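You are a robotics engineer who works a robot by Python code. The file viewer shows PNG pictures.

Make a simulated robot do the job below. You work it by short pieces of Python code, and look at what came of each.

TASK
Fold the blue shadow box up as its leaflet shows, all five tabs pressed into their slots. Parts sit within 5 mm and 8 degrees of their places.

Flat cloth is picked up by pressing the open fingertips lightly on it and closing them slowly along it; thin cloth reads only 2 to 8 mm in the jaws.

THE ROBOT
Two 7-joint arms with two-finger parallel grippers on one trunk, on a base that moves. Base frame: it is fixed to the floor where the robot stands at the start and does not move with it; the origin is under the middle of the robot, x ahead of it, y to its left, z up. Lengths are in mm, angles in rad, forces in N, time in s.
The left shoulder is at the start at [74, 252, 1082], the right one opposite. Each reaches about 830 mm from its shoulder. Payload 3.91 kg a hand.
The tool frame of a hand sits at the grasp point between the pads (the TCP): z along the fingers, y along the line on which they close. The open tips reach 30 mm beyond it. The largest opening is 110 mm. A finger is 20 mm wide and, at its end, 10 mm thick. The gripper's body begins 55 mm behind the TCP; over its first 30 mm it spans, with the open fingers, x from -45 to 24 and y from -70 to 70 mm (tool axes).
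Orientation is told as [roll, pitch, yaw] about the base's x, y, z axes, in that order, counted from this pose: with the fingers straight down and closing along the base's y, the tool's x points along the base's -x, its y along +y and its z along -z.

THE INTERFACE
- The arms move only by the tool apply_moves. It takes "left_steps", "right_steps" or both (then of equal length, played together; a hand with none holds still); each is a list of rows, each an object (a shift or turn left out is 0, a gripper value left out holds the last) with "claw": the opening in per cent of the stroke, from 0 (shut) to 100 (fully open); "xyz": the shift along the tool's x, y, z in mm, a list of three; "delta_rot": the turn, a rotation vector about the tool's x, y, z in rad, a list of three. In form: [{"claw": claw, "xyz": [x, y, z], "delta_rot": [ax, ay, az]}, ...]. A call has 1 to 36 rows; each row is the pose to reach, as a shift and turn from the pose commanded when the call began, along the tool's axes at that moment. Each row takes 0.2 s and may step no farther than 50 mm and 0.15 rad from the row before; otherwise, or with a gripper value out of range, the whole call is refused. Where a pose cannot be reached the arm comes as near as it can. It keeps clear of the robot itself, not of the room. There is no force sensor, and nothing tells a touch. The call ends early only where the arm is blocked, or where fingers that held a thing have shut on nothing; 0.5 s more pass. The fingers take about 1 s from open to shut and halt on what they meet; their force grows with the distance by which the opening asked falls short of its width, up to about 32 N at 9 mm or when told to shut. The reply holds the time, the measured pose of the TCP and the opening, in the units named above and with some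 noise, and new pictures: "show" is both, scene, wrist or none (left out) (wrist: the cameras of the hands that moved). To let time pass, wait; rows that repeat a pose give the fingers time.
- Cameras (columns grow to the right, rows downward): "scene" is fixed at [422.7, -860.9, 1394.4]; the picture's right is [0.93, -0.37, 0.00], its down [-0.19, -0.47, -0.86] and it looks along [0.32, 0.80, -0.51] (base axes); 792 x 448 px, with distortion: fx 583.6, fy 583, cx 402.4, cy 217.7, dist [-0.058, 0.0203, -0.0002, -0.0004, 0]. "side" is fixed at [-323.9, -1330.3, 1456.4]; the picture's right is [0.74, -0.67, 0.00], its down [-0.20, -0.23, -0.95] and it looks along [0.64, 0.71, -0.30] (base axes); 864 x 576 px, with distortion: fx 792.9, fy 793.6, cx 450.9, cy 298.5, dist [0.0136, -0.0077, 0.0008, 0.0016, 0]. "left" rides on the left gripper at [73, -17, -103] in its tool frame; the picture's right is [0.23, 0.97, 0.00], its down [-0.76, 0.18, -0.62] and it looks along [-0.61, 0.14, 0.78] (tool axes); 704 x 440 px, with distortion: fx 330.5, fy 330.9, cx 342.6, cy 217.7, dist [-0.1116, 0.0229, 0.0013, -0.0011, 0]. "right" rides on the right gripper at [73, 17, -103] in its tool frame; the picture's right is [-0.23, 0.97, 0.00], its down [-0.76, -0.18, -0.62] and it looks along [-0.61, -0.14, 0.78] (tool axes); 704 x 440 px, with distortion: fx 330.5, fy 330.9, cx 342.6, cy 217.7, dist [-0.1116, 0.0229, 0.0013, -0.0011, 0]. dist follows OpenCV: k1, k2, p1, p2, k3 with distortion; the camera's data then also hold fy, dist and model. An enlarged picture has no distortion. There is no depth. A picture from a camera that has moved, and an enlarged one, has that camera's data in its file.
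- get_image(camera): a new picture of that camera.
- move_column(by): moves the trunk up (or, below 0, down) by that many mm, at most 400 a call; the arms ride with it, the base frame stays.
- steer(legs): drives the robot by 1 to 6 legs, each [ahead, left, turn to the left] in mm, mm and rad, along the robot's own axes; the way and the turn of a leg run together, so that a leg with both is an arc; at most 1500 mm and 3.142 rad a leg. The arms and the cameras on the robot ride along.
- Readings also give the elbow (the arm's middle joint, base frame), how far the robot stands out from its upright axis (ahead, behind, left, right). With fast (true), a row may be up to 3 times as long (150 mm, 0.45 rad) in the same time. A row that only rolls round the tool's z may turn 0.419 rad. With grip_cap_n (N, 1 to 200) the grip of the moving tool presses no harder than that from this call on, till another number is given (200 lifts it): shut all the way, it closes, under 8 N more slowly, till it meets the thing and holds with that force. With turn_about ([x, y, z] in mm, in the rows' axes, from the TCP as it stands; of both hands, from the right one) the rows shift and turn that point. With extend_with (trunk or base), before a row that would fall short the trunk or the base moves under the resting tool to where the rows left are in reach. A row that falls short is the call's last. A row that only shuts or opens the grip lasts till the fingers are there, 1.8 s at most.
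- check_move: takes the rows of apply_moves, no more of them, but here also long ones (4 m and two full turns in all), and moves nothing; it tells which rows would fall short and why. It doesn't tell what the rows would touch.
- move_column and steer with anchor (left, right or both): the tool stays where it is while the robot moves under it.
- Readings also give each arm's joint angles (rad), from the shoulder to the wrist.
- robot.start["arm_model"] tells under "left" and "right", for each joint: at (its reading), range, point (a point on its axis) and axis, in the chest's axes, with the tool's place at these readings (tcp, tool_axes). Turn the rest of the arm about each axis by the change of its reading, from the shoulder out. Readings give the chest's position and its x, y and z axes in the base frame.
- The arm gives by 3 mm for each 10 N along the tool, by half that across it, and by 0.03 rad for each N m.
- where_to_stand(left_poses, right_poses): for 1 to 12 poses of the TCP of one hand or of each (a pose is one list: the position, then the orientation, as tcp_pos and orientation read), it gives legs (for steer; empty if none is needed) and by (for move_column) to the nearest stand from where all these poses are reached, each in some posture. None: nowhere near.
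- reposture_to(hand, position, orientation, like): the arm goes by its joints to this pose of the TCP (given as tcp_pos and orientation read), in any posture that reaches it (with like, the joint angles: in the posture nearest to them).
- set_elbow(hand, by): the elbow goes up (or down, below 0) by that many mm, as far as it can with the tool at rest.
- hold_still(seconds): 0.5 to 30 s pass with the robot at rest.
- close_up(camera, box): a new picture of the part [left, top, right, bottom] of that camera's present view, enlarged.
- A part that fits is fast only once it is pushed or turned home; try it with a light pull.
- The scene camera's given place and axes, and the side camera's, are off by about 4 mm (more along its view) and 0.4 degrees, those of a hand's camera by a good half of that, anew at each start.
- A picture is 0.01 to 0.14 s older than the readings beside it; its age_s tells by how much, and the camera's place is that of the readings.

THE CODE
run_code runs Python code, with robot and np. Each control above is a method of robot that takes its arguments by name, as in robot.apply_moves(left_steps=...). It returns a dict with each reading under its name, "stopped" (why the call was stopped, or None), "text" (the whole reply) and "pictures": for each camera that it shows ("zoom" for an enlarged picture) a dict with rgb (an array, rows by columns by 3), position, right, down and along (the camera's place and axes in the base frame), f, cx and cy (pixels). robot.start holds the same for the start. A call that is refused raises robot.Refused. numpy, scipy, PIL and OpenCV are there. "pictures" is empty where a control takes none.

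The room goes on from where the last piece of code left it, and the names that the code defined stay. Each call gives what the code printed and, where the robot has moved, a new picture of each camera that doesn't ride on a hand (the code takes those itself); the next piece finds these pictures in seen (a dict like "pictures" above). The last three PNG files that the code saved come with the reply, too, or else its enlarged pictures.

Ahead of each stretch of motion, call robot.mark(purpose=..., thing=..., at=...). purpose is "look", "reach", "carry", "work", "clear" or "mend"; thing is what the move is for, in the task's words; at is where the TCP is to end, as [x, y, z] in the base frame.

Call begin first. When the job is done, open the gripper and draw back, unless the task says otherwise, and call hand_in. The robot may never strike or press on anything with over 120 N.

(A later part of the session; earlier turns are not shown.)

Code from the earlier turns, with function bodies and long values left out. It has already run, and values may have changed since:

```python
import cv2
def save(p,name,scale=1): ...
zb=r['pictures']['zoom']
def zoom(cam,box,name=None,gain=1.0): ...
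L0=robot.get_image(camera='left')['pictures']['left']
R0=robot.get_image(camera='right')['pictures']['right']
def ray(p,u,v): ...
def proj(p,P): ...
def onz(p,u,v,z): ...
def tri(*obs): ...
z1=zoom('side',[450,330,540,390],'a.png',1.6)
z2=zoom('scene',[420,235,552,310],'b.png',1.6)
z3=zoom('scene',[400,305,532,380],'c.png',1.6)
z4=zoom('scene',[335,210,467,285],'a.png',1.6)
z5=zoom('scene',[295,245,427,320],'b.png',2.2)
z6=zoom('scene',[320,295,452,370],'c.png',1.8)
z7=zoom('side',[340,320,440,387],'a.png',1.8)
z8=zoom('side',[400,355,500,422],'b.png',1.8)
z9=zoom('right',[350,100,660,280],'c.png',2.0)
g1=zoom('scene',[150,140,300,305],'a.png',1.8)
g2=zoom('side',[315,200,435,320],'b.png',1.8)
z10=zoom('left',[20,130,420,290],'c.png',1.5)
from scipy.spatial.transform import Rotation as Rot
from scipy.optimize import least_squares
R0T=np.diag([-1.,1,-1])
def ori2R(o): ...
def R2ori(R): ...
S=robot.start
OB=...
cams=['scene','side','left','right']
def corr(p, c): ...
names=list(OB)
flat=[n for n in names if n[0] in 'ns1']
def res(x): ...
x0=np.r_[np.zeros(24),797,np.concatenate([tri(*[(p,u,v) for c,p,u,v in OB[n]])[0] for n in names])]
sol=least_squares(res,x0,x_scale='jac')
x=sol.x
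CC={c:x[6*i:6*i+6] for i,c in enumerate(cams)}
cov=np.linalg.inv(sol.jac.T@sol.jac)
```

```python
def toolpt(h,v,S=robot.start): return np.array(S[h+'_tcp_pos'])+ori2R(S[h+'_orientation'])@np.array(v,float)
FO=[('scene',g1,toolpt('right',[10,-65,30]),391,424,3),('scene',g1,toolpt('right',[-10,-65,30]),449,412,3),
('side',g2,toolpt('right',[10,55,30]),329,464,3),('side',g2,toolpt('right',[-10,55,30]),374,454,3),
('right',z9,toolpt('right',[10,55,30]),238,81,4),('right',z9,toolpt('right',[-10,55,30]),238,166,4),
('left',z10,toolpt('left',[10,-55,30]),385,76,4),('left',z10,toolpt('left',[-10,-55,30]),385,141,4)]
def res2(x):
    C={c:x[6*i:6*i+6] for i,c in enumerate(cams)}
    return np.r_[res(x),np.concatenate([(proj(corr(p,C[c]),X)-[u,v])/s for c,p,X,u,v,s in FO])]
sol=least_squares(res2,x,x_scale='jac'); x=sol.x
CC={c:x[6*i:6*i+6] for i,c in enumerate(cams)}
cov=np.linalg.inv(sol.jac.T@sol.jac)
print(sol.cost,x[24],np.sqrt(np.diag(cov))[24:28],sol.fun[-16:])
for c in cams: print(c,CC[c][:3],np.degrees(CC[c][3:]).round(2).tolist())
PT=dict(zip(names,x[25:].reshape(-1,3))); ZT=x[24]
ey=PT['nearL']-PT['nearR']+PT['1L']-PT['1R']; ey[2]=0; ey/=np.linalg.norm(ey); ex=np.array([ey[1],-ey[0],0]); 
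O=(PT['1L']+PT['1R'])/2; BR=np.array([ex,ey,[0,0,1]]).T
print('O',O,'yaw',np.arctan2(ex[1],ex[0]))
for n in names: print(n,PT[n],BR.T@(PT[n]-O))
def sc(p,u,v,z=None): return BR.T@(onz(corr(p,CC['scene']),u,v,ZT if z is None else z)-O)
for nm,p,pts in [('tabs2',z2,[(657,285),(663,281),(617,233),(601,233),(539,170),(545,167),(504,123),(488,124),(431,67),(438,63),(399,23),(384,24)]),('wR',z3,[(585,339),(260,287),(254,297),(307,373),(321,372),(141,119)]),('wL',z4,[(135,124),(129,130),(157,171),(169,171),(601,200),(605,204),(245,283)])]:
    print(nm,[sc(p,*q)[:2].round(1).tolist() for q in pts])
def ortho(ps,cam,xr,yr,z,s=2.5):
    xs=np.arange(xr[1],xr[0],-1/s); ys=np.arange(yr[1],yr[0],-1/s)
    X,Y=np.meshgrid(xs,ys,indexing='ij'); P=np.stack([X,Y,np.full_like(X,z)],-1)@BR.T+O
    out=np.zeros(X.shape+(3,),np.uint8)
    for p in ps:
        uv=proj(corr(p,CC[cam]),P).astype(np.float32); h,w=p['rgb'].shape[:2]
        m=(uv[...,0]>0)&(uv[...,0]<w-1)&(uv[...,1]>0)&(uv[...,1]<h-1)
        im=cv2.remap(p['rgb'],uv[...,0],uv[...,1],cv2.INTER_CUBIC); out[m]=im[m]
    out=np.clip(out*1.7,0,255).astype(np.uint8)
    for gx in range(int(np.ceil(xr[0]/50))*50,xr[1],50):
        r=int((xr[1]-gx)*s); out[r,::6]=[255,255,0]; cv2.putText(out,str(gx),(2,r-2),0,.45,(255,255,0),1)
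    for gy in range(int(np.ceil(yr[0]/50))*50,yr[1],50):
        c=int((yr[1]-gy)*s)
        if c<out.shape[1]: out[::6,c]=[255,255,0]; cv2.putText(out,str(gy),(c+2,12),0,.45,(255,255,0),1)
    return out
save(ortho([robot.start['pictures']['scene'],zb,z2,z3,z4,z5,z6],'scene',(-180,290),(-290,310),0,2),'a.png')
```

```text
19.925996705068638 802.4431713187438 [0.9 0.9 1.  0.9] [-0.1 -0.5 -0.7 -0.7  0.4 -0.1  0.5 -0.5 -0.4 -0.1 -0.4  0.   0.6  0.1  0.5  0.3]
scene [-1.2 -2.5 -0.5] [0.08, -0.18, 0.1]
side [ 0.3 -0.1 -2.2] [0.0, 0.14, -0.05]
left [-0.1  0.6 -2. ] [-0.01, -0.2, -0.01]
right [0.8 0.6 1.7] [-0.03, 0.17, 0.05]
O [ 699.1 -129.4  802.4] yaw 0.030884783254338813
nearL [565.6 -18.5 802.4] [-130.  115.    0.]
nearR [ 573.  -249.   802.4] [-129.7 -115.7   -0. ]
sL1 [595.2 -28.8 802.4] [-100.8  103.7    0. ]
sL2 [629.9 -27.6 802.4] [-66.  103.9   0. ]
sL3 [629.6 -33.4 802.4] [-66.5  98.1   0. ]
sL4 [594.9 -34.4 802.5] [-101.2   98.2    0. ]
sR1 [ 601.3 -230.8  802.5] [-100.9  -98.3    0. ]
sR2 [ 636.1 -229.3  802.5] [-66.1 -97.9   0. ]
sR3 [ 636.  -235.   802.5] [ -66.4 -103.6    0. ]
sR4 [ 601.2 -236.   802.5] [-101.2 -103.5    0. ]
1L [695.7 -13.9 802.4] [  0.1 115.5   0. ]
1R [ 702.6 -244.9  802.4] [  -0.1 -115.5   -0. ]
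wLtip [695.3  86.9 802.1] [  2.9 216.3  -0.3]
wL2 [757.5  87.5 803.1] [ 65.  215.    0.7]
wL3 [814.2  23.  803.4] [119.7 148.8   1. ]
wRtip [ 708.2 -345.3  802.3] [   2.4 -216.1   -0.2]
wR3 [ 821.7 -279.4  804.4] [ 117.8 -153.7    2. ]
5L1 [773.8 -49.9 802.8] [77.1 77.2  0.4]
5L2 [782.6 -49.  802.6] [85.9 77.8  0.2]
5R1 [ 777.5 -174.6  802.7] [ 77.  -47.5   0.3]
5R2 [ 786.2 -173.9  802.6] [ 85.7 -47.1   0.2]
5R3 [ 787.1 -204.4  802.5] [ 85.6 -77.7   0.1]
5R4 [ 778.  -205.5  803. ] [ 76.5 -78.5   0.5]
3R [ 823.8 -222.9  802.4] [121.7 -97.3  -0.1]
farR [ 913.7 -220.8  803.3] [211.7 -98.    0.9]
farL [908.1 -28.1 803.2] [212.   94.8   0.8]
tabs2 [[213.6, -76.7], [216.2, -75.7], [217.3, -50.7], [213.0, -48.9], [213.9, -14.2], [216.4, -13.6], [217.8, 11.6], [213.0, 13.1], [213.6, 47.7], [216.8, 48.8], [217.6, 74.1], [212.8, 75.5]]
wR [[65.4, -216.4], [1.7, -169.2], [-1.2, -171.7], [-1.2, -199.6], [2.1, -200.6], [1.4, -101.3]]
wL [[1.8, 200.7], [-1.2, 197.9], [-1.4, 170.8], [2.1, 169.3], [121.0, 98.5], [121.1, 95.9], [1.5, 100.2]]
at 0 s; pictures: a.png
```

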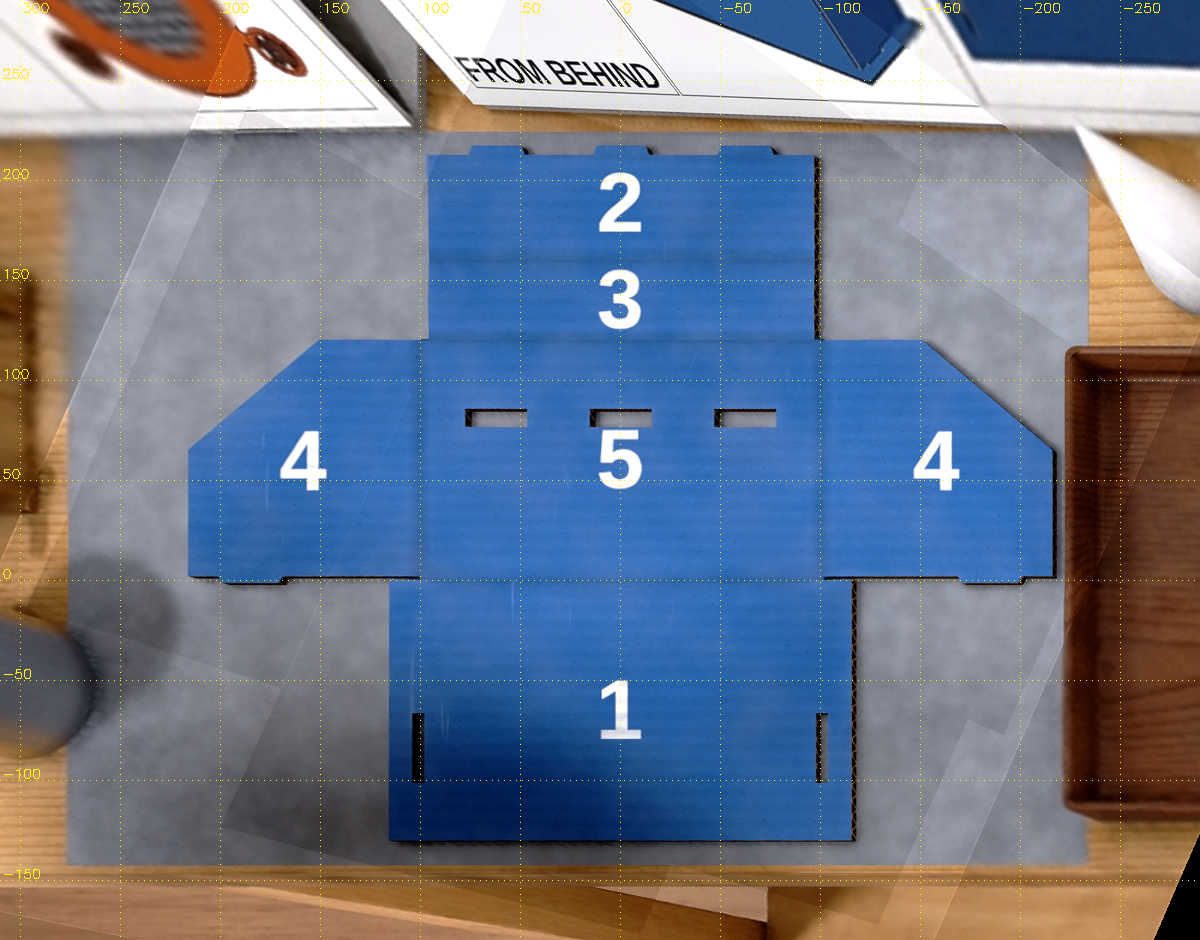

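```python
s0=corr(robot.start['pictures']['scene'],CC['scene']); d0=corr(robot.start['pictures']['side'],CC['side'])
cs=lambda p:corr(p,CC['scene']); cd=lambda p:corr(p,CC['side'])
toB=lambda P:BR.T@(np.asarray(P,float)-O); toW=lambda b:O+BR@np.asarray(b,float)
for n,a,b in [('cone tip',(595,336),(585.5,350)),('leaf TL',(582,96),(526,214)),('leaf BR',(651,392),(626,383)),('leaf BL',(497,238),(480,329)),('cup top',(313,185),(324,311)),('tray far',(531,357),(545,377)),('tray near',(384,405),(468,409)),('leaf2 TR',(564,89),(512,213)),('leaf2 BR',(484,230),(470,327))]:
    X,e=tri((s0,*a),(d0,*b)); print(n,toB(X),np.round(e,1))
print('tray foot',toB(onz(cd(z8),584,562,ZT-3)))
# crease lines from intensity
def prof(p,cam,pts):
    uv=proj(corr(p,CC[cam]),pts@BR.T+O).astype(np.float32); return cv2.remap(p['rgb'][...,2].astype(np.float32),uv[...,0],uv[...,1],cv2.INTER_LINEAR)
xs=np.arange(110,170,.5); 
for yr in ((-90,-30),(30,85)):
    X,Y=np.meshgrid(xs,np.arange(*yr,1.),indexing='ij'); v=prof(z2,'scene',np.stack([X,Y,0*X],-1)).mean(1)
    print(xs[:40][v[:40].argmin()],xs[80:][v[80:].argmin()])
YAW=np.arctan2(ex[1],ex[0])
Rx=lambda a:Rot.from_rotvec([np.radians(a),0,0]).as_matrix(); Ry=lambda a:Rot.from_rotvec([0,np.radians(a),0]).as_matrix(); Rz=lambda a:Rot.from_rotvec([0,0,np.radians(a)]).as_matrix()
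def pose(b,Rb): return list(toW(b))+list(R2ori(BR@Rb@R0T))
RP=[pose([180,-31,27],Ry(3.5)@Rz(90)),pose([105,-31,40],Rz(90)),pose([35,-181,27],Rx(3.5)),pose([40,-101,120],Ry(25)),pose([-120,-101,40],Ry(-65)),pose([30,-20,25],Ry(-40))]
LP=[pose([30,20,25],Ry(-40)),pose([35,181,27],Rx(-3.5)),pose([40,101,120],Ry(25)),pose([-120,101,40],Ry(-65))]
r=robot.where_to_stand(left_poses=LP,right_poses=RP); print(r['text'])
```

```text
cone tip [ 161.2 -290.9   74.8] [0.1 0.1]
leaf TL [384.4  64.8 264.3] [2.3 2.3]
leaf BR [ 219.3 -352.9    5.3] [0.1 0.1]
leaf BL [232.2  66.2   5.9] [3.3 3.3]
cup top [-52.  304.7  62. ] [0.5 0.5]
tray far [ 101.3 -240.4   17.8] [1.1 1.1]
tray near [-118.9 -240.    20. ] [0.6 0.6]
leaf2 TR [378.5 106.6 263.2] [0.1 0.1]
leaf2 BR [221.1  92.2   9. ] [0.3 0.3]
tray foot [-119.1 -238.8   -3. ]
120.0 160.0
120.0 160.0
legs: [[300.0, -75.0, 0.0]]
by: 100.0
at 0 s; pictures: scene, side
```

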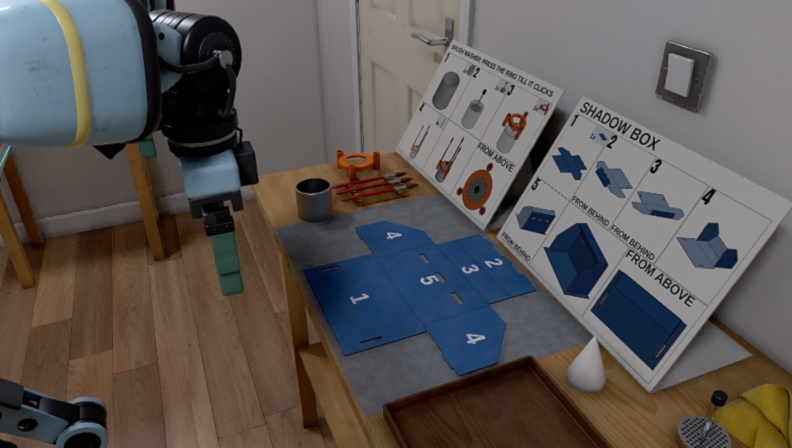

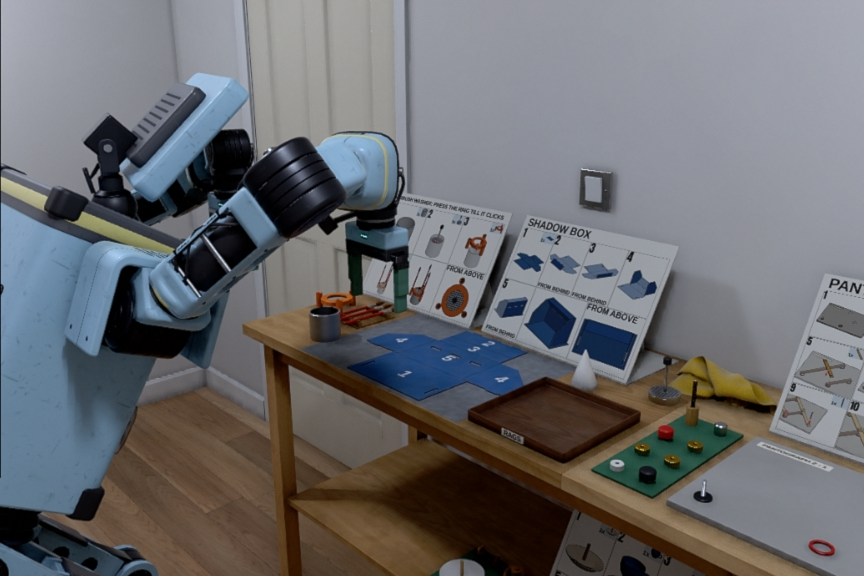

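```python
print(tri((s0,84,438),(d0,133,580)))
print('shelf corner',tri((s0,299,351),(d0,289,497)),'leg foot',onz(s0,313,427,0))
AM=robot.start['arm_model']
def fk(h,q,pts=False):
    m=AM[h]; R=np.eye(3); t=np.zeros(3); P=[]
    for i in range(7):
        p=np.array(m['point'][i]); a=np.array(m['axis'][i]); a=a/np.linalg.norm(a)
        P.append(R@p+t)
        Ri=Rot.from_rotvec(a*(q[i]-m['at'][i])).as_matrix()
        t=t+R@(p-Ri@p); R=R@Ri
    T=R@np.array(m['tcp'])+t; A=R@TA[h]
    return (T,A,np.array(P)) if pts else (T,A)
CH=np.array(robot.start['chest axes']); print(CH, np.round(CH.T@np.array(AM['right']['tcp'])+robot.start['chest position'],1), np.round(CH@np.array(AM['right']['tcp'])+robot.start['chest position'],1))
for h in('left','right'):
    print((CH.T@np.array(AM[h]['tool_axes']).T).round(2).tolist(),(CH.T@np.array(AM[h]['tool_axes'])).round(2).tolist())
    P=np.array(AM[h]['point']); print(P@CH+robot.start['chest position']); print(np.linalg.norm(np.diff(np.r_[P,[AM[h]['tcp']]],axis=0),axis=1))
zoom('side',[0,330,370,576],'a.png',1.8); zoom('scene',[0,260,340,448],'b.png',1.8)
```

```text
(array([106.7,  90.4, 436.8]), [0.5765437424109826, 0.5765437424108746])
shelf corner (array([585.4, 299.6, 329.5]), [2.590060071708105, 2.5900600717080504]) leg foot [601.4 320.3   0. ]
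[[ 0.9  0.  -0.5]
 [ 0.   1.   0. ]
 [ 0.5  0.   0.9]] [ 434.3 -312.2 1075.2] [ 249.6 -312.2 1417.6]
[[-1.0, -0.0, 0.0], [-0.0, 1.0, -0.0], [-0.0, -0.0, -1.0]] [[-0.47, -0.0, -0.88], [-0.0, 1.0, -0.0], [0.88, 0.0, -0.47]]
[[  73.9  182.5 1082.3]
 [  73.9  252.5 1082.3]
 [ 167.5  282.1 1100.4]
 [ 391.5  325.2 1156.4]
 [ 401.8  233.1 1201. ]
 [ 363.7   41.1 1274. ]
 [ 363.8   41.1 1219. ]]
[ 70.   99.8 234.9 102.8 208.9  54.9 135.1]
[[-1.0, 0.0, 0.0], [0.0, 1.0, -0.0], [-0.0, -0.0, -1.0]] [[-0.47, 0.0, -0.88], [0.0, 1.0, 0.0], [0.88, -0.0, -0.47]]
[[  73.9 -181.5 1082.3]
 [  73.9 -251.5 1082.3]
 [  98.3 -326.4 1143.7]
 [ 182.8 -489.7 1289.9]
 [ 274.8 -444.2 1294.4]
 [ 434.1 -312.1 1265.3]
 [ 434.1 -312.1 1210.2]]
[ 70.   99.9 234.9 102.8 208.9  55.1 134.9]
at 0 s; pictures: a.png, b.png
```

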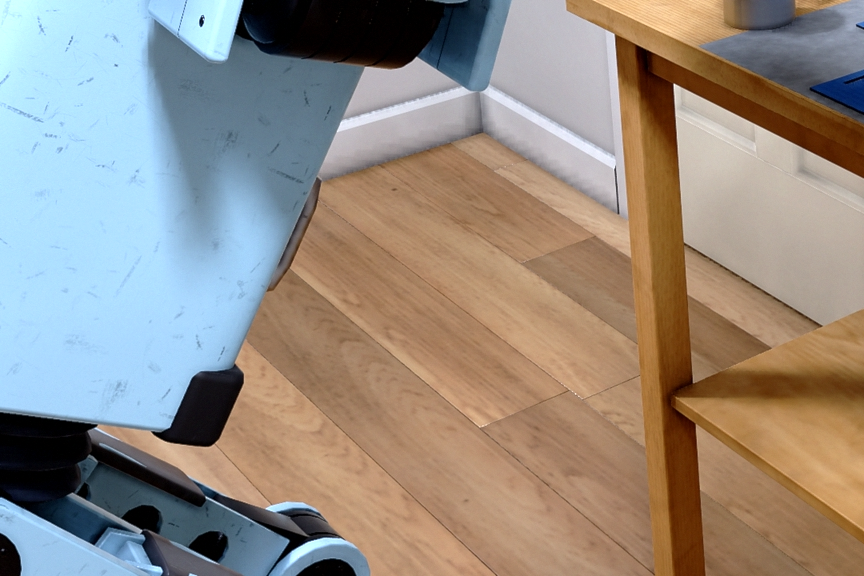

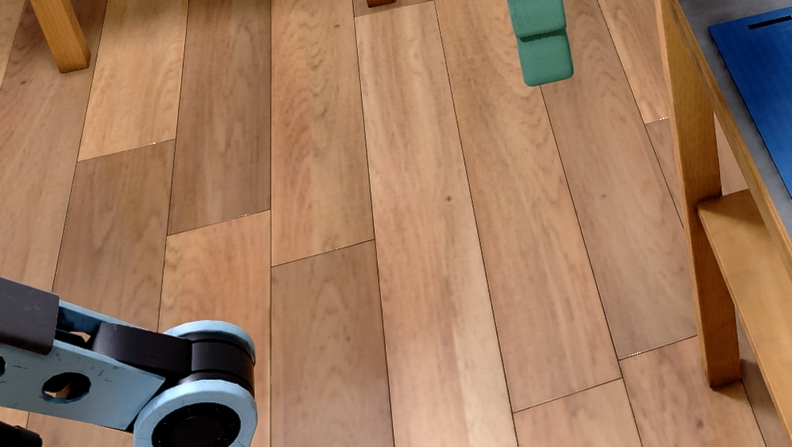

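```python
def ony(p,u,v,y):
    o,d=ray(p,u,v); return o+d*(y-o[1])/d[1]
for n,u,v in [('head',248,95),('chest low',207,368),('chest front',228,285),('belly',137,408)]: print(n,ony(d0,u,v,0),ony(d0,u,v,-100))
TA={h:np.array(AM[h]['tool_axes']).T for h in AM}
for h in TA:
    U,_,V=np.linalg.svd(TA[h]); TA[h]=U@V
def jac(h,q):
    m=AM[h]; R=np.eye(3); t=np.zeros(3); P=[];Ax=[]
    for i in range(7):
        p=np.array(m['point'][i]); a=np.array(m['axis'][i]); a=a/np.linalg.norm(a)
        P.append(R@p+t); Ax.append(R@a)
        th=q[i]-m['at'][i]; K=np.array([[0,-a[2],a[1]],[a[2],0,-a[0]],[-a[1],a[0],0]]); Ri=np.eye(3)+np.sin(th)*K+(1-np.cos(th))*K@K
        t=t+R@(p-Ri@p); R=R@Ri
    T=R@np.array(m['tcp'])+t; A=R@TA[h]; P=np.array(P);Ax=np.array(Ax)
    return T,A,np.r_[np.cross(Ax,T-P).T/300,Ax.T],P
def ik(h,q,Tw,Aw,cp,C,it=25):
    lo,hi=np.array(AM[h]['range']).T; Tc=C@(Tw-cp); Ac=C@Aw; q=np.array(q,float)
    for k in range(it):
        T,A,J,P=jac(h,q); e=np.r_[(Tc-T)/300,Rot.from_matrix(Ac@A.T).as_rotvec()]
        Jp=J.T@np.linalg.inv(J@J.T+1e-4*np.eye(6))
        g=np.clip(lo+.35-q,0,None)-np.clip(q-hi+.35,0,None)
        dq=Jp@e+(np.eye(7)-Jp@J)@g*.2*(k<it-4)
        q=np.clip(q+np.clip(dq,-.2,.2),lo,hi)
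    T,A,J,P=jac(h,q)
    return q,np.linalg.norm(Tc-T),P@C+cp
from scipy.spatial.transform import Slerp
def chain(h,keys,d,verbose=True):
    cp=np.array(S['chest position'])+d; q=np.array(S[h+'_joint angles']); T=np.array(S[h+'_tcp_pos'])+d; A=ori2R(S[h+'_orientation'])
    lo,hi=np.array(AM[h]['range']).T
    for k in keys:
        T2=np.array(k[:3]);A2=ori2R(k[3:]); sl=Slerp([0,1],Rot.from_matrix([A,A2]))
        for s in np.linspace(0,1,9)[1:]: q,e,P=ik(h,q,T+(T2-T)*s,sl(s).as_matrix(),cp,CH,10)
        T,A=T2,A2
        print(h,toB(T),'err %.1f'%e,'margin %.2f'%np.minimum(q-lo,hi-q).min(),q.round(2).tolist(),'elbow',P[3])
RP=[pose([180,-31,27],Ry(3.5)@Rz(90)),pose([105,-31,40],Rz(90)),pose([35,-181,27],Rx(3.5)),pose([30,-20,25],Ry(-20)),pose([70,-101,95],Ry(35)),pose([-95,-101,70],Ry(-55))]
LP=[pose([30,20,25],Ry(-40)),pose([35,181,27],Rx(-3.5)),pose([70,101,95],Ry(35)),pose([-95,101,70],Ry(-55))]
for d in ([240,-110,0],[220,-90,0],[240,-110,60]):
    print(d); chain('right',RP,np.array(d,float)); chain('left',LP,np.array(d,float))
print(robot.where_to_stand(left_poses=LP,right_poses=RP)['text'])
```

```text
head [ 389.7    0.  1371.8] [ 336.  -100.  1378.2]
chest low [263.1   0.  878.7] [ 218.9 -100.   922.1]
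chest front [ 319.6    0.  1030.2] [ 271.2 -100.  1062.2]
belly [126.2   0.  840.1] [  92.4 -100.   886.4]
[240, -110, 0]
right [180. -31.  27.] err 227.2 margin 0.00 [-1.09, 2.57, 1.47, 1.13, 1.62, -1.48, -0.65] elbow [ 608.7 -517.7 1062.2]
right [105. -31.  40.] err 143.1 margin 0.00 [-1.07, 2.57, 1.47, 1.47, 1.55, -1.46, -0.43] elbow [ 609.1 -517.7 1068.8]
right [  35. -181.   27.] err 0.0 margin 0.17 [-0.9, 2.39, 1.21, 1.85, 1.62, -1.23, 1.04] elbow [ 576.1 -567.4 1106.3]
right [ 30. -20.  25.] err 92.9 margin 0.00 [-1.09, 2.57, 1.4, 1.96, 1.09, -1.42, 1.62] elbow [ 608.4 -518.  1060.5]
right [  70. -101.   95.] err 121.0 margin 0.00 [-1.01, 2.57, 1.44, 1.16, 2.09, -1.88, 0.86] elbow [ 609.3 -517.8 1083.7]
right [ -95. -101.   70.] err 76.3 margin 0.00 [-1.08, 2.57, 1.07, 2.51, 0.29, -1.98, 2.13] elbow [ 606.2 -520.7 1052.1]
left [30. 20. 25.] err 0.0 margin 0.50 [2.09, 0.2, -1.9, 1.98, 0.75, -1.51, 1.96] elbow [ 645.6  179.3 1066.3]
left [ 35. 181.  27.] err 0.0 margin 0.63 [2.13, 0.69, -1.78, 1.88, 1.54, -1.32, 1.22] elbow [ 588.7  332.6 1080.2]
left [ 70. 101.  95.] err 0.0 margin 0.17 [2.16, 0.2, -1.77, 1.04, 2.17, -1.83, 0.88] elbow [ 645.8  180.1 1092.1]
left [-95. 101.  70.] err 13.0 margin 0.00 [2.41, 0.02, -2.21, 2.51, 0.72, -1.83, 2.67] elbow [ 637.9  124.5 1162. ]
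[220, -90, 0]
right [180. -31.  27.] err 229.7 margin 0.00 [-1.09, 2.57, 1.47, 1.05, 1.63, -1.48, -0.73] elbow [ 588.7 -497.8 1062.5]
right [105. -31.  40.] err 138.0 margin 0.00 [-1.06, 2.57, 1.47, 1.4, 1.56, -1.45, -0.51] elbow [ 589.1 -497.7 1069.7]
right [  35. -181.   27.] err 0.0 margin 0.18 [-0.89, 2.38, 1.2, 1.78, 1.65, -1.23, 0.95] elbow [ 553.5 -550.6 1106.6]
right [ 30. -20.  25.] err 74.0 margin 0.00 [-1.06, 2.57, 1.37, 1.91, 1.12, -1.35, 1.55] elbow [ 588.8 -498.1 1068.7]
right [  70. -101.   95.] err 127.6 margin 0.00 [-1.01, 2.57, 1.43, 1.06, 2.07, -1.91, 0.77] elbow [ 589.3 -497.9 1083.7]
right [ -95. -101.   70.] err 52.6 margin 0.00 [-0.97, 2.57, 0.99, 2.51, 0.29, -1.82, 2.14] elbow [ 587.2 -501.7 1083.9]
left [30. 20. 25.] err 0.0 margin 0.54 [2.09, 0.14, -1.88, 1.86, 0.77, -1.47, 1.91] elbow [ 627.1  181.3 1065.9]
left [ 35. 181.  27.] err 0.0 margin 0.67 [2.11, 0.62, -1.75, 1.78, 1.55, -1.34, 1.2] elbow [ 582.6  330.5 1075.1]
left [ 70. 101.  95.] err 0.0 margin 0.12 [2.14, 0.08, -1.77, 0.82, 2.16, -1.89, 0.81] elbow [ 628.   159.3 1086.3]
left [-95. 101.  70.] err 0.0 margin 0.05 [2.43, 0.0, -2.19, 2.47, 0.74, -1.76, 2.62] elbow [ 615.5  139.3 1170. ]
[240, -110, 60]
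right [180. -31.  27.] err 241.3 margin 0.00 [-1.15, 2.57, 1.44, 1.11, 1.57, -1.4, -0.66] elbow [ 606.6 -517.8 1102.4]
right [105. -31.  40.] err 156.5 margin 0.00 [-1.15, 2.57, 1.44, 1.44, 1.47, -1.38, -0.43] elbow [ 606.6 -517.8 1102.5]
right [  35. -181.   27.] err 0.0 margin 0.13 [-0.97, 2.44, 1.11, 1.8, 1.55, -1.1, 1.05] elbow [ 585.7 -556.  1146.2]
right [ 30. -20.  25.] err 109.0 margin 0.00 [-1.15, 2.57, 1.33, 1.91, 0.97, -1.35, 1.64] elbow [ 605.9 -518.4 1099.3]
right [  70. -101.   95.] err 131.6 margin 0.00 [-1.11, 2.57, 1.42, 1.13, 2.01, -1.81, 0.82] elbow [ 607.9 -517.9 1114.1]
right [ -95. -101.   70.] err 65.1 margin 0.00 [-1.15, 2.57, 0.94, 2.51, 0.09, -1.93, 2.15] elbow [ 602.  -522.4 1089.3]
left [30. 20. 25.] err 0.0 margin 0.54 [1.97, 0.17, -1.97, 1.89, 0.62, -1.46, 1.98] elbow [ 641.7  173.1 1085.2]
left [ 35. 181.  27.] err 0.0 margin 0.69 [2.06, 0.66, -1.87, 1.83, 1.46, -1.2, 1.22] elbow [ 593.5  323.8 1117.8]
left [ 70. 101.  95.] err 0.0 margin 0.24 [2.06, 0.18, -1.79, 0.99, 2.1, -1.77, 0.83] elbow [ 645.7  173.5 1117.4]
left [-95. 101.  70.] err 0.0 margin 0.06 [2.18, 0.03, -2.32, 2.45, 0.51, -1.91, 2.62] elbow [ 647.8  130.6 1144.2]
legs: [[300.0, -225.0, 0.0], [0.0, 0.0, 0.262]]
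by: 100.0
at 0 s; pictures: scene, side
```

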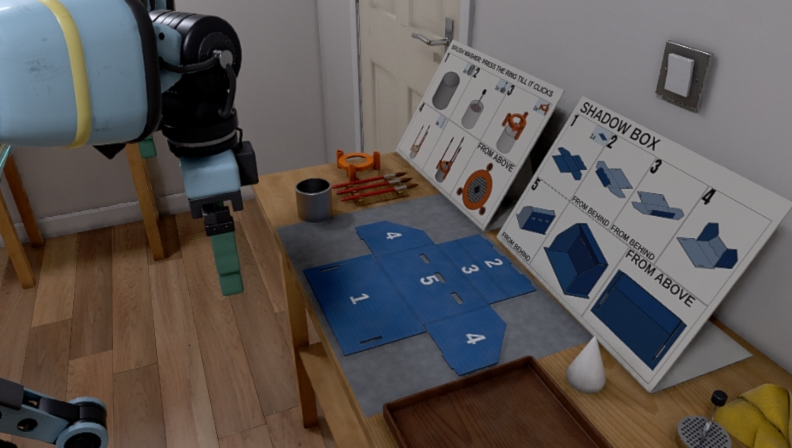

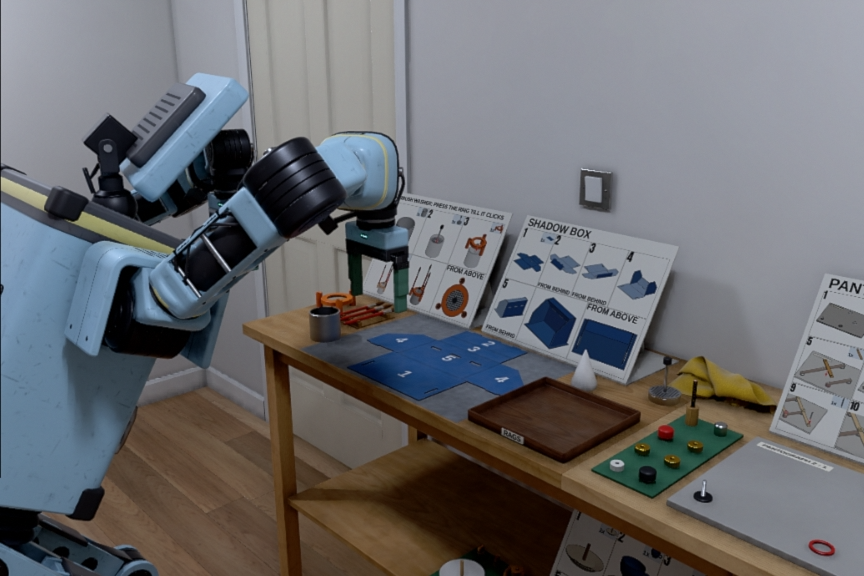

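```python
def chain(h,keys,d,q0=None):
    cp=np.array(S['chest position'])+d; q=np.array(S[h+'_joint angles']) if q0 is None else np.array(q0)
    T,A,_,_=jac(h,q); T=CH.T@T+cp; A=CH.T@A
    lo,hi=np.array(AM[h]['range']).T; out=[]
    for k in keys:
        T2=np.array(k[:3]);A2=ori2R(k[3:]); sl=Slerp([0,1],Rot.from_matrix([A,A2]))
        for s in np.linspace(0,1,9)[1:]: q,e,P=ik(h,q,T+(T2-T)*s,sl(s).as_matrix(),cp,CH,10)
        T,A=T2,A2; out.append(q)
        print(h,toB(T),'err %.1f'%e,'margin %.2f'%np.minimum(q-lo,hi-q).min(),q.round(2).tolist(),'elbow',P[3])
    return out
LP=[pose([190,31,29],Ry(5)@Rz(-90)),pose([105,31,40],Rz(-90)),pose([35,193,29],Rx(-5)),pose([70,101,95],Ry(35)),pose([-95,101,70],Ry(-55))]
RP=[pose([40,-120,170],Ry(-35)),pose([112,0,27],Ry(-48)),pose([25,0,27],Ry(-48)),pose([35,-193,29],Rx(5)),pose([70,-101,95],Ry(35)),pose([-95,-101,70],Ry(-55))]
for d in ([240,-130,0],[235,-150,0]):
    d=np.array(d,float); print(d); chain('left',LP,d); qs=chain('right',RP,d,[2.09,0.4,-1.9,1.98,0.75,-1.51,1.96])
qa=np.array(S['right_joint angles'])
for s in np.linspace(0,1,9):
    T,A,_,P=jac('right',qa+(qs[0]-qa)*s); cp=np.array(S['chest position'])+d; print(CH.T@T+cp,(P@CH+cp)[3],(CH.T@A)[:,2].round(2).tolist())
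```

```text
[ 240. -130.    0.]
left [190.  31.  29.] err 0.0 margin 0.33 [2.0, -0.08, -1.55, 0.56, 1.54, -1.56, -0.9] elbow [ 641.6   67.3 1046.9]
left [105.  31.  40.] err 0.0 margin 0.48 [2.01, 0.23, -1.57, 1.35, 1.48, -1.53, -0.42] elbow [ 643.2  168.3 1049.1]
left [ 35. 193.  29.] err 0.0 margin 0.54 [1.91, 0.8, -1.51, 1.91, 1.45, -1.46, 1.13] elbow [ 561.9  341.2 1034.3]
left [ 70. 101.  95.] err 0.0 margin 0.13 [2.11, 0.26, -1.67, 1.08, 2.09, -1.88, 0.9] elbow [ 643.2  179.2 1079.3]
left [-95. 101.  70.] err 27.8 margin 0.00 [2.3, 0.16, -2.19, 2.51, 0.61, -1.92, 2.55] elbow [ 643.6  150.8 1128.9]
right [  40. -120.  170.] err 0.0 margin 0.33 [2.37, 0.64, -1.7, 2.19, 1.14, -1.45, 1.56] elbow [ 590.1 -556.  1152.6]
right [112.   0.  27.] err 0.0 margin 0.60 [2.07, 0.2, -1.91, 1.76, 0.59, -1.34, 1.81] elbow [ 645.1 -420.4 1059.1]
right [25.  0. 27.] err 0.0 margin 0.44 [2.06, 0.2, -1.93, 2.04, 0.55, -1.57, 1.98] elbow [ 644.7 -419.5 1053.2]
right [  35. -193.   29.] err 0.0 margin 0.66 [2.15, 0.76, -1.81, 1.85, 1.59, -1.28, 1.05] elbow [ 575.1 -590.  1086. ]
right [  70. -101.   95.] err 0.0 margin 0.16 [2.19, 0.2, -1.83, 1.01, 2.19, -1.85, 0.78] elbow [ 645.6 -418.9 1099.2]
right [ -95. -101.   70.] err 37.3 margin 0.00 [2.38, 0.18, -2.27, 2.51, 0.55, -1.82, 2.54] elbow [ 638.8 -417.8 1151.9]
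[ 235. -150.    0.]
left [190.  31.  29.] err 0.0 margin 0.37 [2.0, -0.03, -1.55, 0.59, 1.54, -1.56, -0.92] elbow [ 638.8   62.6 1046.8]
left [105.  31.  40.] err 0.0 margin 0.48 [2.01, 0.27, -1.57, 1.37, 1.48, -1.53, -0.45] elbow [ 635.7  163.6 1049. ]
left [ 35. 193.  29.] err 0.0 margin 0.55 [1.91, 0.84, -1.5, 1.89, 1.46, -1.46, 1.07] elbow [ 547.8  331.5 1035.9]
left [ 70. 101.  95.] err 0.0 margin 0.12 [2.12, 0.29, -1.69, 1.08, 2.09, -1.89, 0.86] elbow [ 636.1  170.5 1081.5]
left [-95. 101.  70.] err 39.7 margin 0.00 [2.28, 0.27, -2.21, 2.51, 0.52, -1.92, 2.47] elbow [ 634.4  168.5 1119.3]
right [  40. -120.  170.] err 0.0 margin 0.37 [2.36, 0.57, -1.69, 2.14, 1.14, -1.46, 1.58] elbow [ 596.4 -556.9 1152.4]
right [112.   0.  27.] err 0.0 margin 0.54 [2.07, 0.14, -1.9, 1.7, 0.61, -1.33, 1.8] elbow [ 641.8 -420.3 1058.4]
right [25.  0. 27.] err 0.0 margin 0.45 [2.06, 0.14, -1.92, 1.97, 0.58, -1.56, 1.97] elbow [ 641.4 -419.9 1054. ]
right [  35. -193.   29.] err 0.0 margin 0.69 [2.13, 0.71, -1.78, 1.82, 1.58, -1.3, 1.08] elbow [ 581.4 -595.1 1081.8]
right [  70. -101.   95.] err 0.0 margin 0.14 [2.17, 0.13, -1.82, 0.93, 2.18, -1.87, 0.77] elbow [ 642.6 -416.3 1094.4]
right [ -95. -101.   70.] err 18.6 margin 0.00 [2.4, 0.1, -2.24, 2.51, 0.61, -1.79, 2.57] elbow [ 633.7 -412.5 1160.3]
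[ 669.5 -462.4 1075.2] [ 417.9 -639.9 1289.7] [0.0, -0.0, -1.0]
[ 655.8 -553.4 1066.8] [ 354.8 -687.8 1248.5] [0.1, 0.04, -0.99]
[ 644.4 -599.1 1027.9] [ 321.9 -719.9 1182.9] [0.17, 0.11, -0.98]
[ 653.2 -593.6  978. ] [ 327.3 -733.9 1111.3] [0.2, 0.21, -0.96]
[ 680.7 -543.1  940.4] [ 368.6 -729.1 1053.5] [0.22, 0.28, -0.94]
[ 712.2 -463.7  927.3] [ 434.  -706.2 1025.6] [0.23, 0.3, -0.93]
[ 733.3 -375.8  935.4] [ 505.6 -667.6 1035.5] [0.28, 0.26, -0.93]
[ 740.7 -299.2  953. ] [ 564.7 -616.6 1081.2] [0.39, 0.15, -0.91]
[ 742.8 -248.1  972.4] [ 596.4 -556.9 1152.4] [0.57, 0.02, -0.82]
at 0 s; pictures: none, as the robot has not moved
```

```python
robot.mark(purpose='reach',thing='blue shadow box',at=[600,-95,1084])
r=robot.steer(legs=[[233,-138,0]]); print(r['text']); LAST=r
Lp=robot.get_image(camera='left')['pictures']['left']; save(Lp,'a.png',1.5)
```

```text
t: 2.3
left_tcp_pos: [597.6, -99.5, 1084.4]
left_orientation: [0.0, 0.0, -0.002]
left_grip_width: 109.8
left_joint angles: [2.304, 0.302, -1.15, 1.96, 1.943, -1.927, 1.768]
left_elbow: [624.0, 185.4, 1154.1]
right_tcp_pos: [667.6, -452.8, 1075.1]
right_orientation: [0.0, -0.001, 0.001]
right_grip_width: 110.0
right_joint angles: [0.162, 2.293, 0.611, 1.953, 2.229, -1.431, 0.693]
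right_elbow: [416.3, -629.7, 1292.8]
trunk travel left (down, up): [-346.0, 168.0]
robot x, y, heading: [232.5, -144.0, 0.004]
stands out: [486.0, 307.0, 391.0, 572.0]
chest position: [290.8, -139.0, 1093.9]
chest axes: [[0.8572, -0.0011, -0.515], [0.0013, 1.0, 0.0002], [0.515, -0.0008, 0.8572]]
at 2 s; pictures: scene, side, a.png
```

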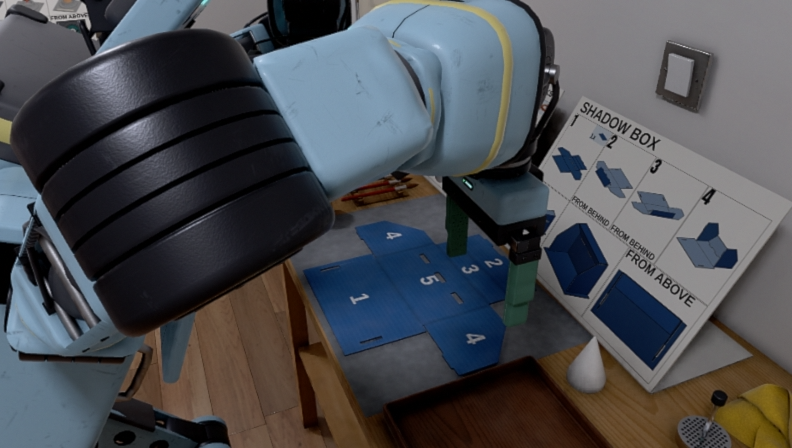

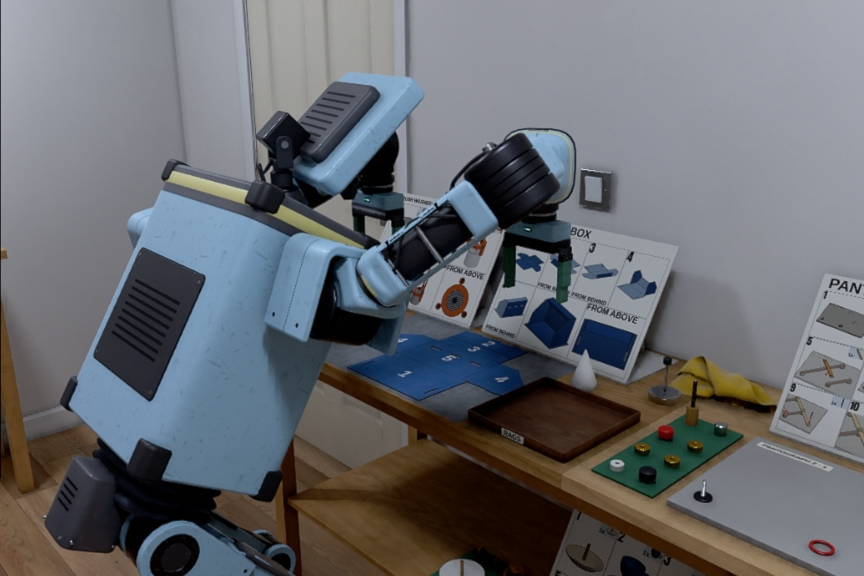

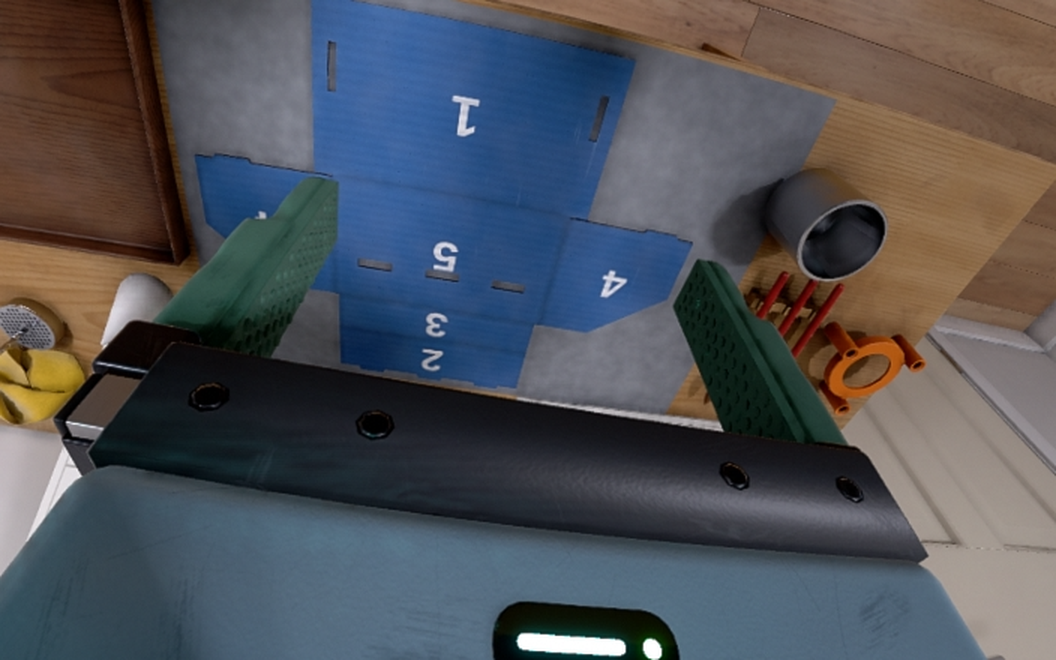

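```python
def measB(h,r=None):
    r=r or LAST; return toB(r[h+'_tcp_pos']), BR.T@ori2R(r[h+'_orientation'])@R0T
CMD={h:measB(h) for h in('left','right')}; GW={'left':110.,'right':110.}
def rows(h,seq):
    T0,A0=CMD[h]; A0=A0@R0T; out=[]
    for T,A,w in seq:
        d={'xyz':[float(v) for v in A0.T@(np.asarray(T,float)-T0)],'delta_rot':[float(v) for v in Rot.from_matrix(A0.T@A@R0T).as_rotvec()]}
        if w is not None: d['claw']=float(np.clip(w/1.1,0,100))
        out.append(d)
    return out
def report():
    for h in('left','right'):
        T,A=measB(h); print(h,'at',T,'err',(T-CMD[h][0]),'rot err',np.degrees(Rot.from_matrix(A@CMD[h][1].T).as_rotvec()),'w',LAST[h+'_grip_width'],'q',np.round(LAST[h+'_joint angles'],2).tolist())
def run(left=None,right=None,check=False,**kw):
    global LAST
    if left and right:
        n=max(len(left),len(right)); left=left+[left[-1]]*(n-len(left)); right=right+[right[-1]]*(n-len(right))
    a={}
    if left: a['left_steps']=rows('left',left)
    if right: a['right_steps']=rows('right',right)
    if check: print(robot.check_move(**a)['text']); return
    LAST=robot.apply_moves(**a,**kw)
    for h,s in(('left',left),('right',right)):
        if s:
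            CMD[h]=(np.array(s[-1][0],float),s[-1][1])
            ws=[w for _,_,w in s if w is not None]
            if ws: GW[h]=ws[-1]
    print('t',LAST['t'],'stopped:',LAST['stopped']); report()
    if LAST['stopped']: print(LAST['text'])
    return LAST
def path(start,keys,n,w=None,blend=.35):
    """eased path through keys [(T,A)], corners rounded; w: final opening or list"""
    ks=[(np.array(T,float),A) for T,A in [start[:2]]+[k[:2] for k in keys]]
    L=np.array([max(np.linalg.norm(b[0]-a[0]),280*Rot.from_matrix(a[1].T@b[1]).magnitude(),1e-6) for a,b in zip(ks,ks[1:])]); c=np.r_[0,np.cumsum(L)]
    sl=Slerp(c,Rot.from_matrix([k[1] for k in ks])); P=np.array([k[0] for k in ks])
    at=lambda s:np.array([np.interp(s,c,P[:,i]) for i in range(3)])
    v=np.minimum(np.minimum(np.arange(1,n+1),np.arange(n,0,-1))/2.5,1); ss=np.cumsum(v)/v.sum()*c[-1]; out=[]
    for i,s in enumerate(ss):
        s=min(s,c[-1]); T=at(s)
        for j in range(1,len(c)-1):
            b=blend*min(L[j-1],L[j])
            if b>0 and abs(s-c[j])<b:
                u=(s-c[j]+b)/(2*b); T=(1-u)**2*at(c[j]-b)+2*u*(1-u)*P[j]+u*u*at(c[j]+b)
        out.append((T,sl(s).as_matrix(),w[i] if isinstance(w,(list,np.ndarray)) else w))
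    return out
def tcp_for(pt,A,off):
    """TCP so that the tool point off (tool axes) is at pt"""
    return np.array(pt,float)-A@R0T@np.array(off,float)
# model of the blank
def H(axisR,pt): 
    M=np.eye(4); M[:3,:3]=axisR; M[:3,3]=np.array(pt,float)-axisR@np.array(pt,float); return M
def tabs2():
    o=[(160,-96.5),(212.3,-96.5)]
    for c in(-62.5,0,62.5): o+=[(212.3,c-14),(215,c-14),(216.6,c-12.5),(216.6,c+12.5),(215,c+14),(212.3,c+14)]
    return o+[(212.3,96.5),(160,96.5)]
rect=lambda a,b,c,d:[(a,c),(b,c),(b,d),(a,d)]
wing=[(2,101),(2,170),(-1.3,171),(-1.3,199),(2,200),(2,216),(65,216),(120,151),(120,101)]
POLY={'1':[rect(-130,0,-115.5,115.5),rect(-101,-66,98,103.8),rect(-101,-66,-103.8,-98)],'5':[rect(0,120,-101,101)]+[rect(77,85.8,c-15.3,c+15.3) for c in(-62.5,0,62.5)],'3':[rect(120,160,-96.5,96.5)],'2':[tabs2()],'L':[wing],'R':[[(x,-y) for x,y in wing]]}
HZ=-1.5
def frames(t2=0,t3=0,tl=0,tr=0,t5=0,dx=0,dy=0,yaw=0,dz=0):
    F={}; F['1']=H(Rz(yaw),[0,0,0]); F['1'][:3,3]+=[dx,dy,dz]
    F['5']=F['1']@H(Ry(-t5),[0,0,HZ]); F['3']=F['5']@H(Ry(-t3),[120,0,HZ]); F['2']=F['3']@H(Ry(-t2),[160,0,HZ])
    F['L']=F['5']@H(Rx(tl),[0,101,HZ]); F['R']=F['5']@H(Rx(-tr),[0,-101,HZ]); return F
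def mp(F,k,p): return (F[k]@np.r_[p,1.])[:3]
def overlay(p,cam,name,gain=1.6,scale=1.,keys='1532LR',**st):
    im=np.clip(p['rgb'].astype(float)*gain,0,255).astype(np.uint8); im=cv2.resize(im,None,fx=scale,fy=scale,interpolation=cv2.INTER_CUBIC); q=corr(p,CC[cam]); F=frames(**st)
    for k in keys:
        for poly in POLY[k]:
            P=np.array([mp(F,k,[x,y,0]) for x,y in poly+poly[:1]])
            D=np.concatenate([np.linspace(a,b,max(2,int(np.linalg.norm(a-b)/1.5))) for a,b in zip(P,P[1:])])@BR.T+O
            v=D-q['position']; D=D[v@q['along']>.55*np.linalg.norm(v,axis=1)]
            if len(D)==0: continue
            uv=np.round((proj(q,D)+.5)*scale-.5).astype(int)
            for u,v in uv:
                if 0<=u<im.shape[1] and 0<=v<im.shape[0]: im[v,u]=(255,255,0)
    save(im,name)
def pic(cam): return robot.get_image(camera=cam)['pictures'][cam]
overlay(Lp,'left','a.png',1.3,1.6)
AH=Ry(5)@Rz(-90); WH=50
print('tool y in blank',(AH@R0T)[:,1])
pre=tcp_for([216,31,45],AH,[0,WH/2,30]); print(pre)
seqL=path(CMD['left'],[(pre+[-25,10,70],AH),(pre,AH)],17,WH)
run(left=seqL,check=True)
```

```text
tool y in blank [ 1.   0.  -0.1]
[193.7  31.   77.1]
every row is in reach
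at 2 s; pictures: scene, side, a.png
```

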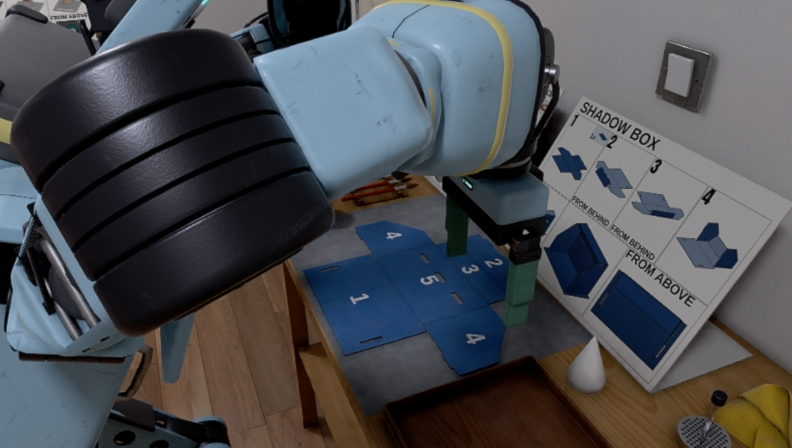

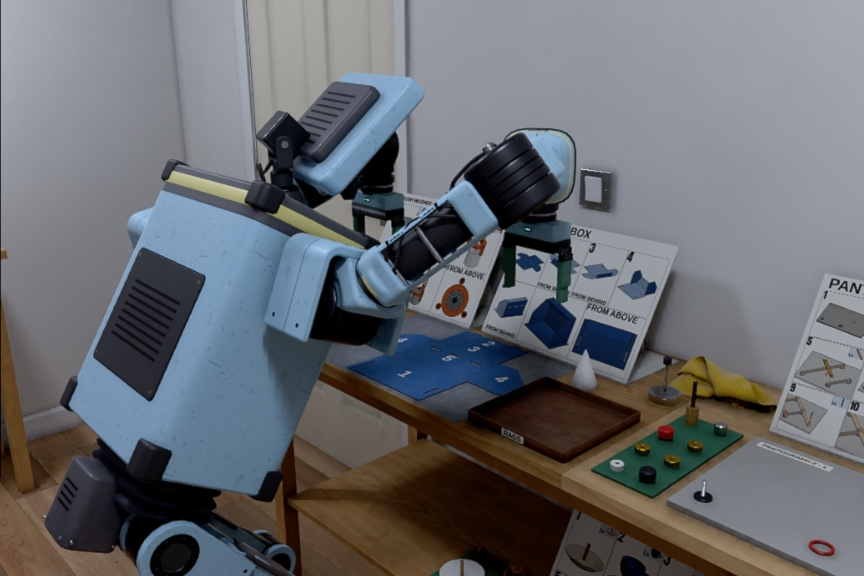

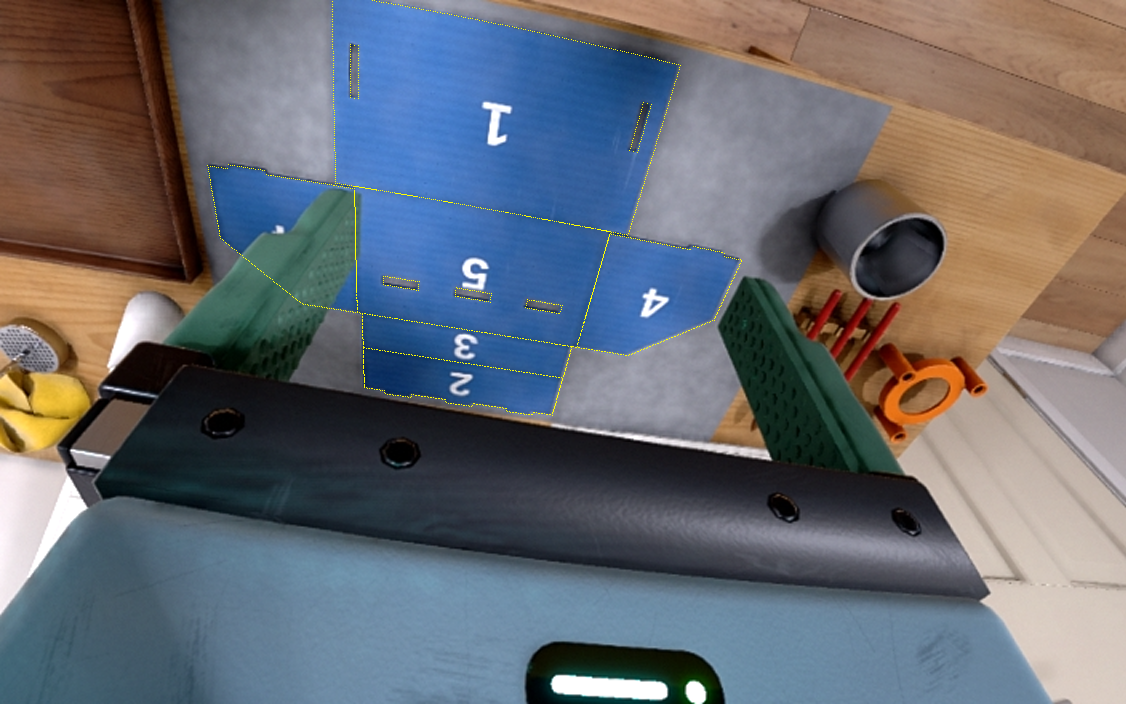

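```python
k1=zoom('side',[470,270,590,350],'a.png',1.4)
k2=zoom('scene',[560,200,692,275],'b.png',1.4)
k3=zoom('side',[545,255,665,335],'c.png',1.4)
print(toB(tri((cs(z2),652,176),(cd(z1),627,93))[0]),toB(tri((cs(z2),457,10),(cd(z1),300,3))[0]))
```

```text
[234.5 -41.3   9.5] [235.7  68.9   3.3]
at 2 s; pictures: a.png, b.png, c.png
```

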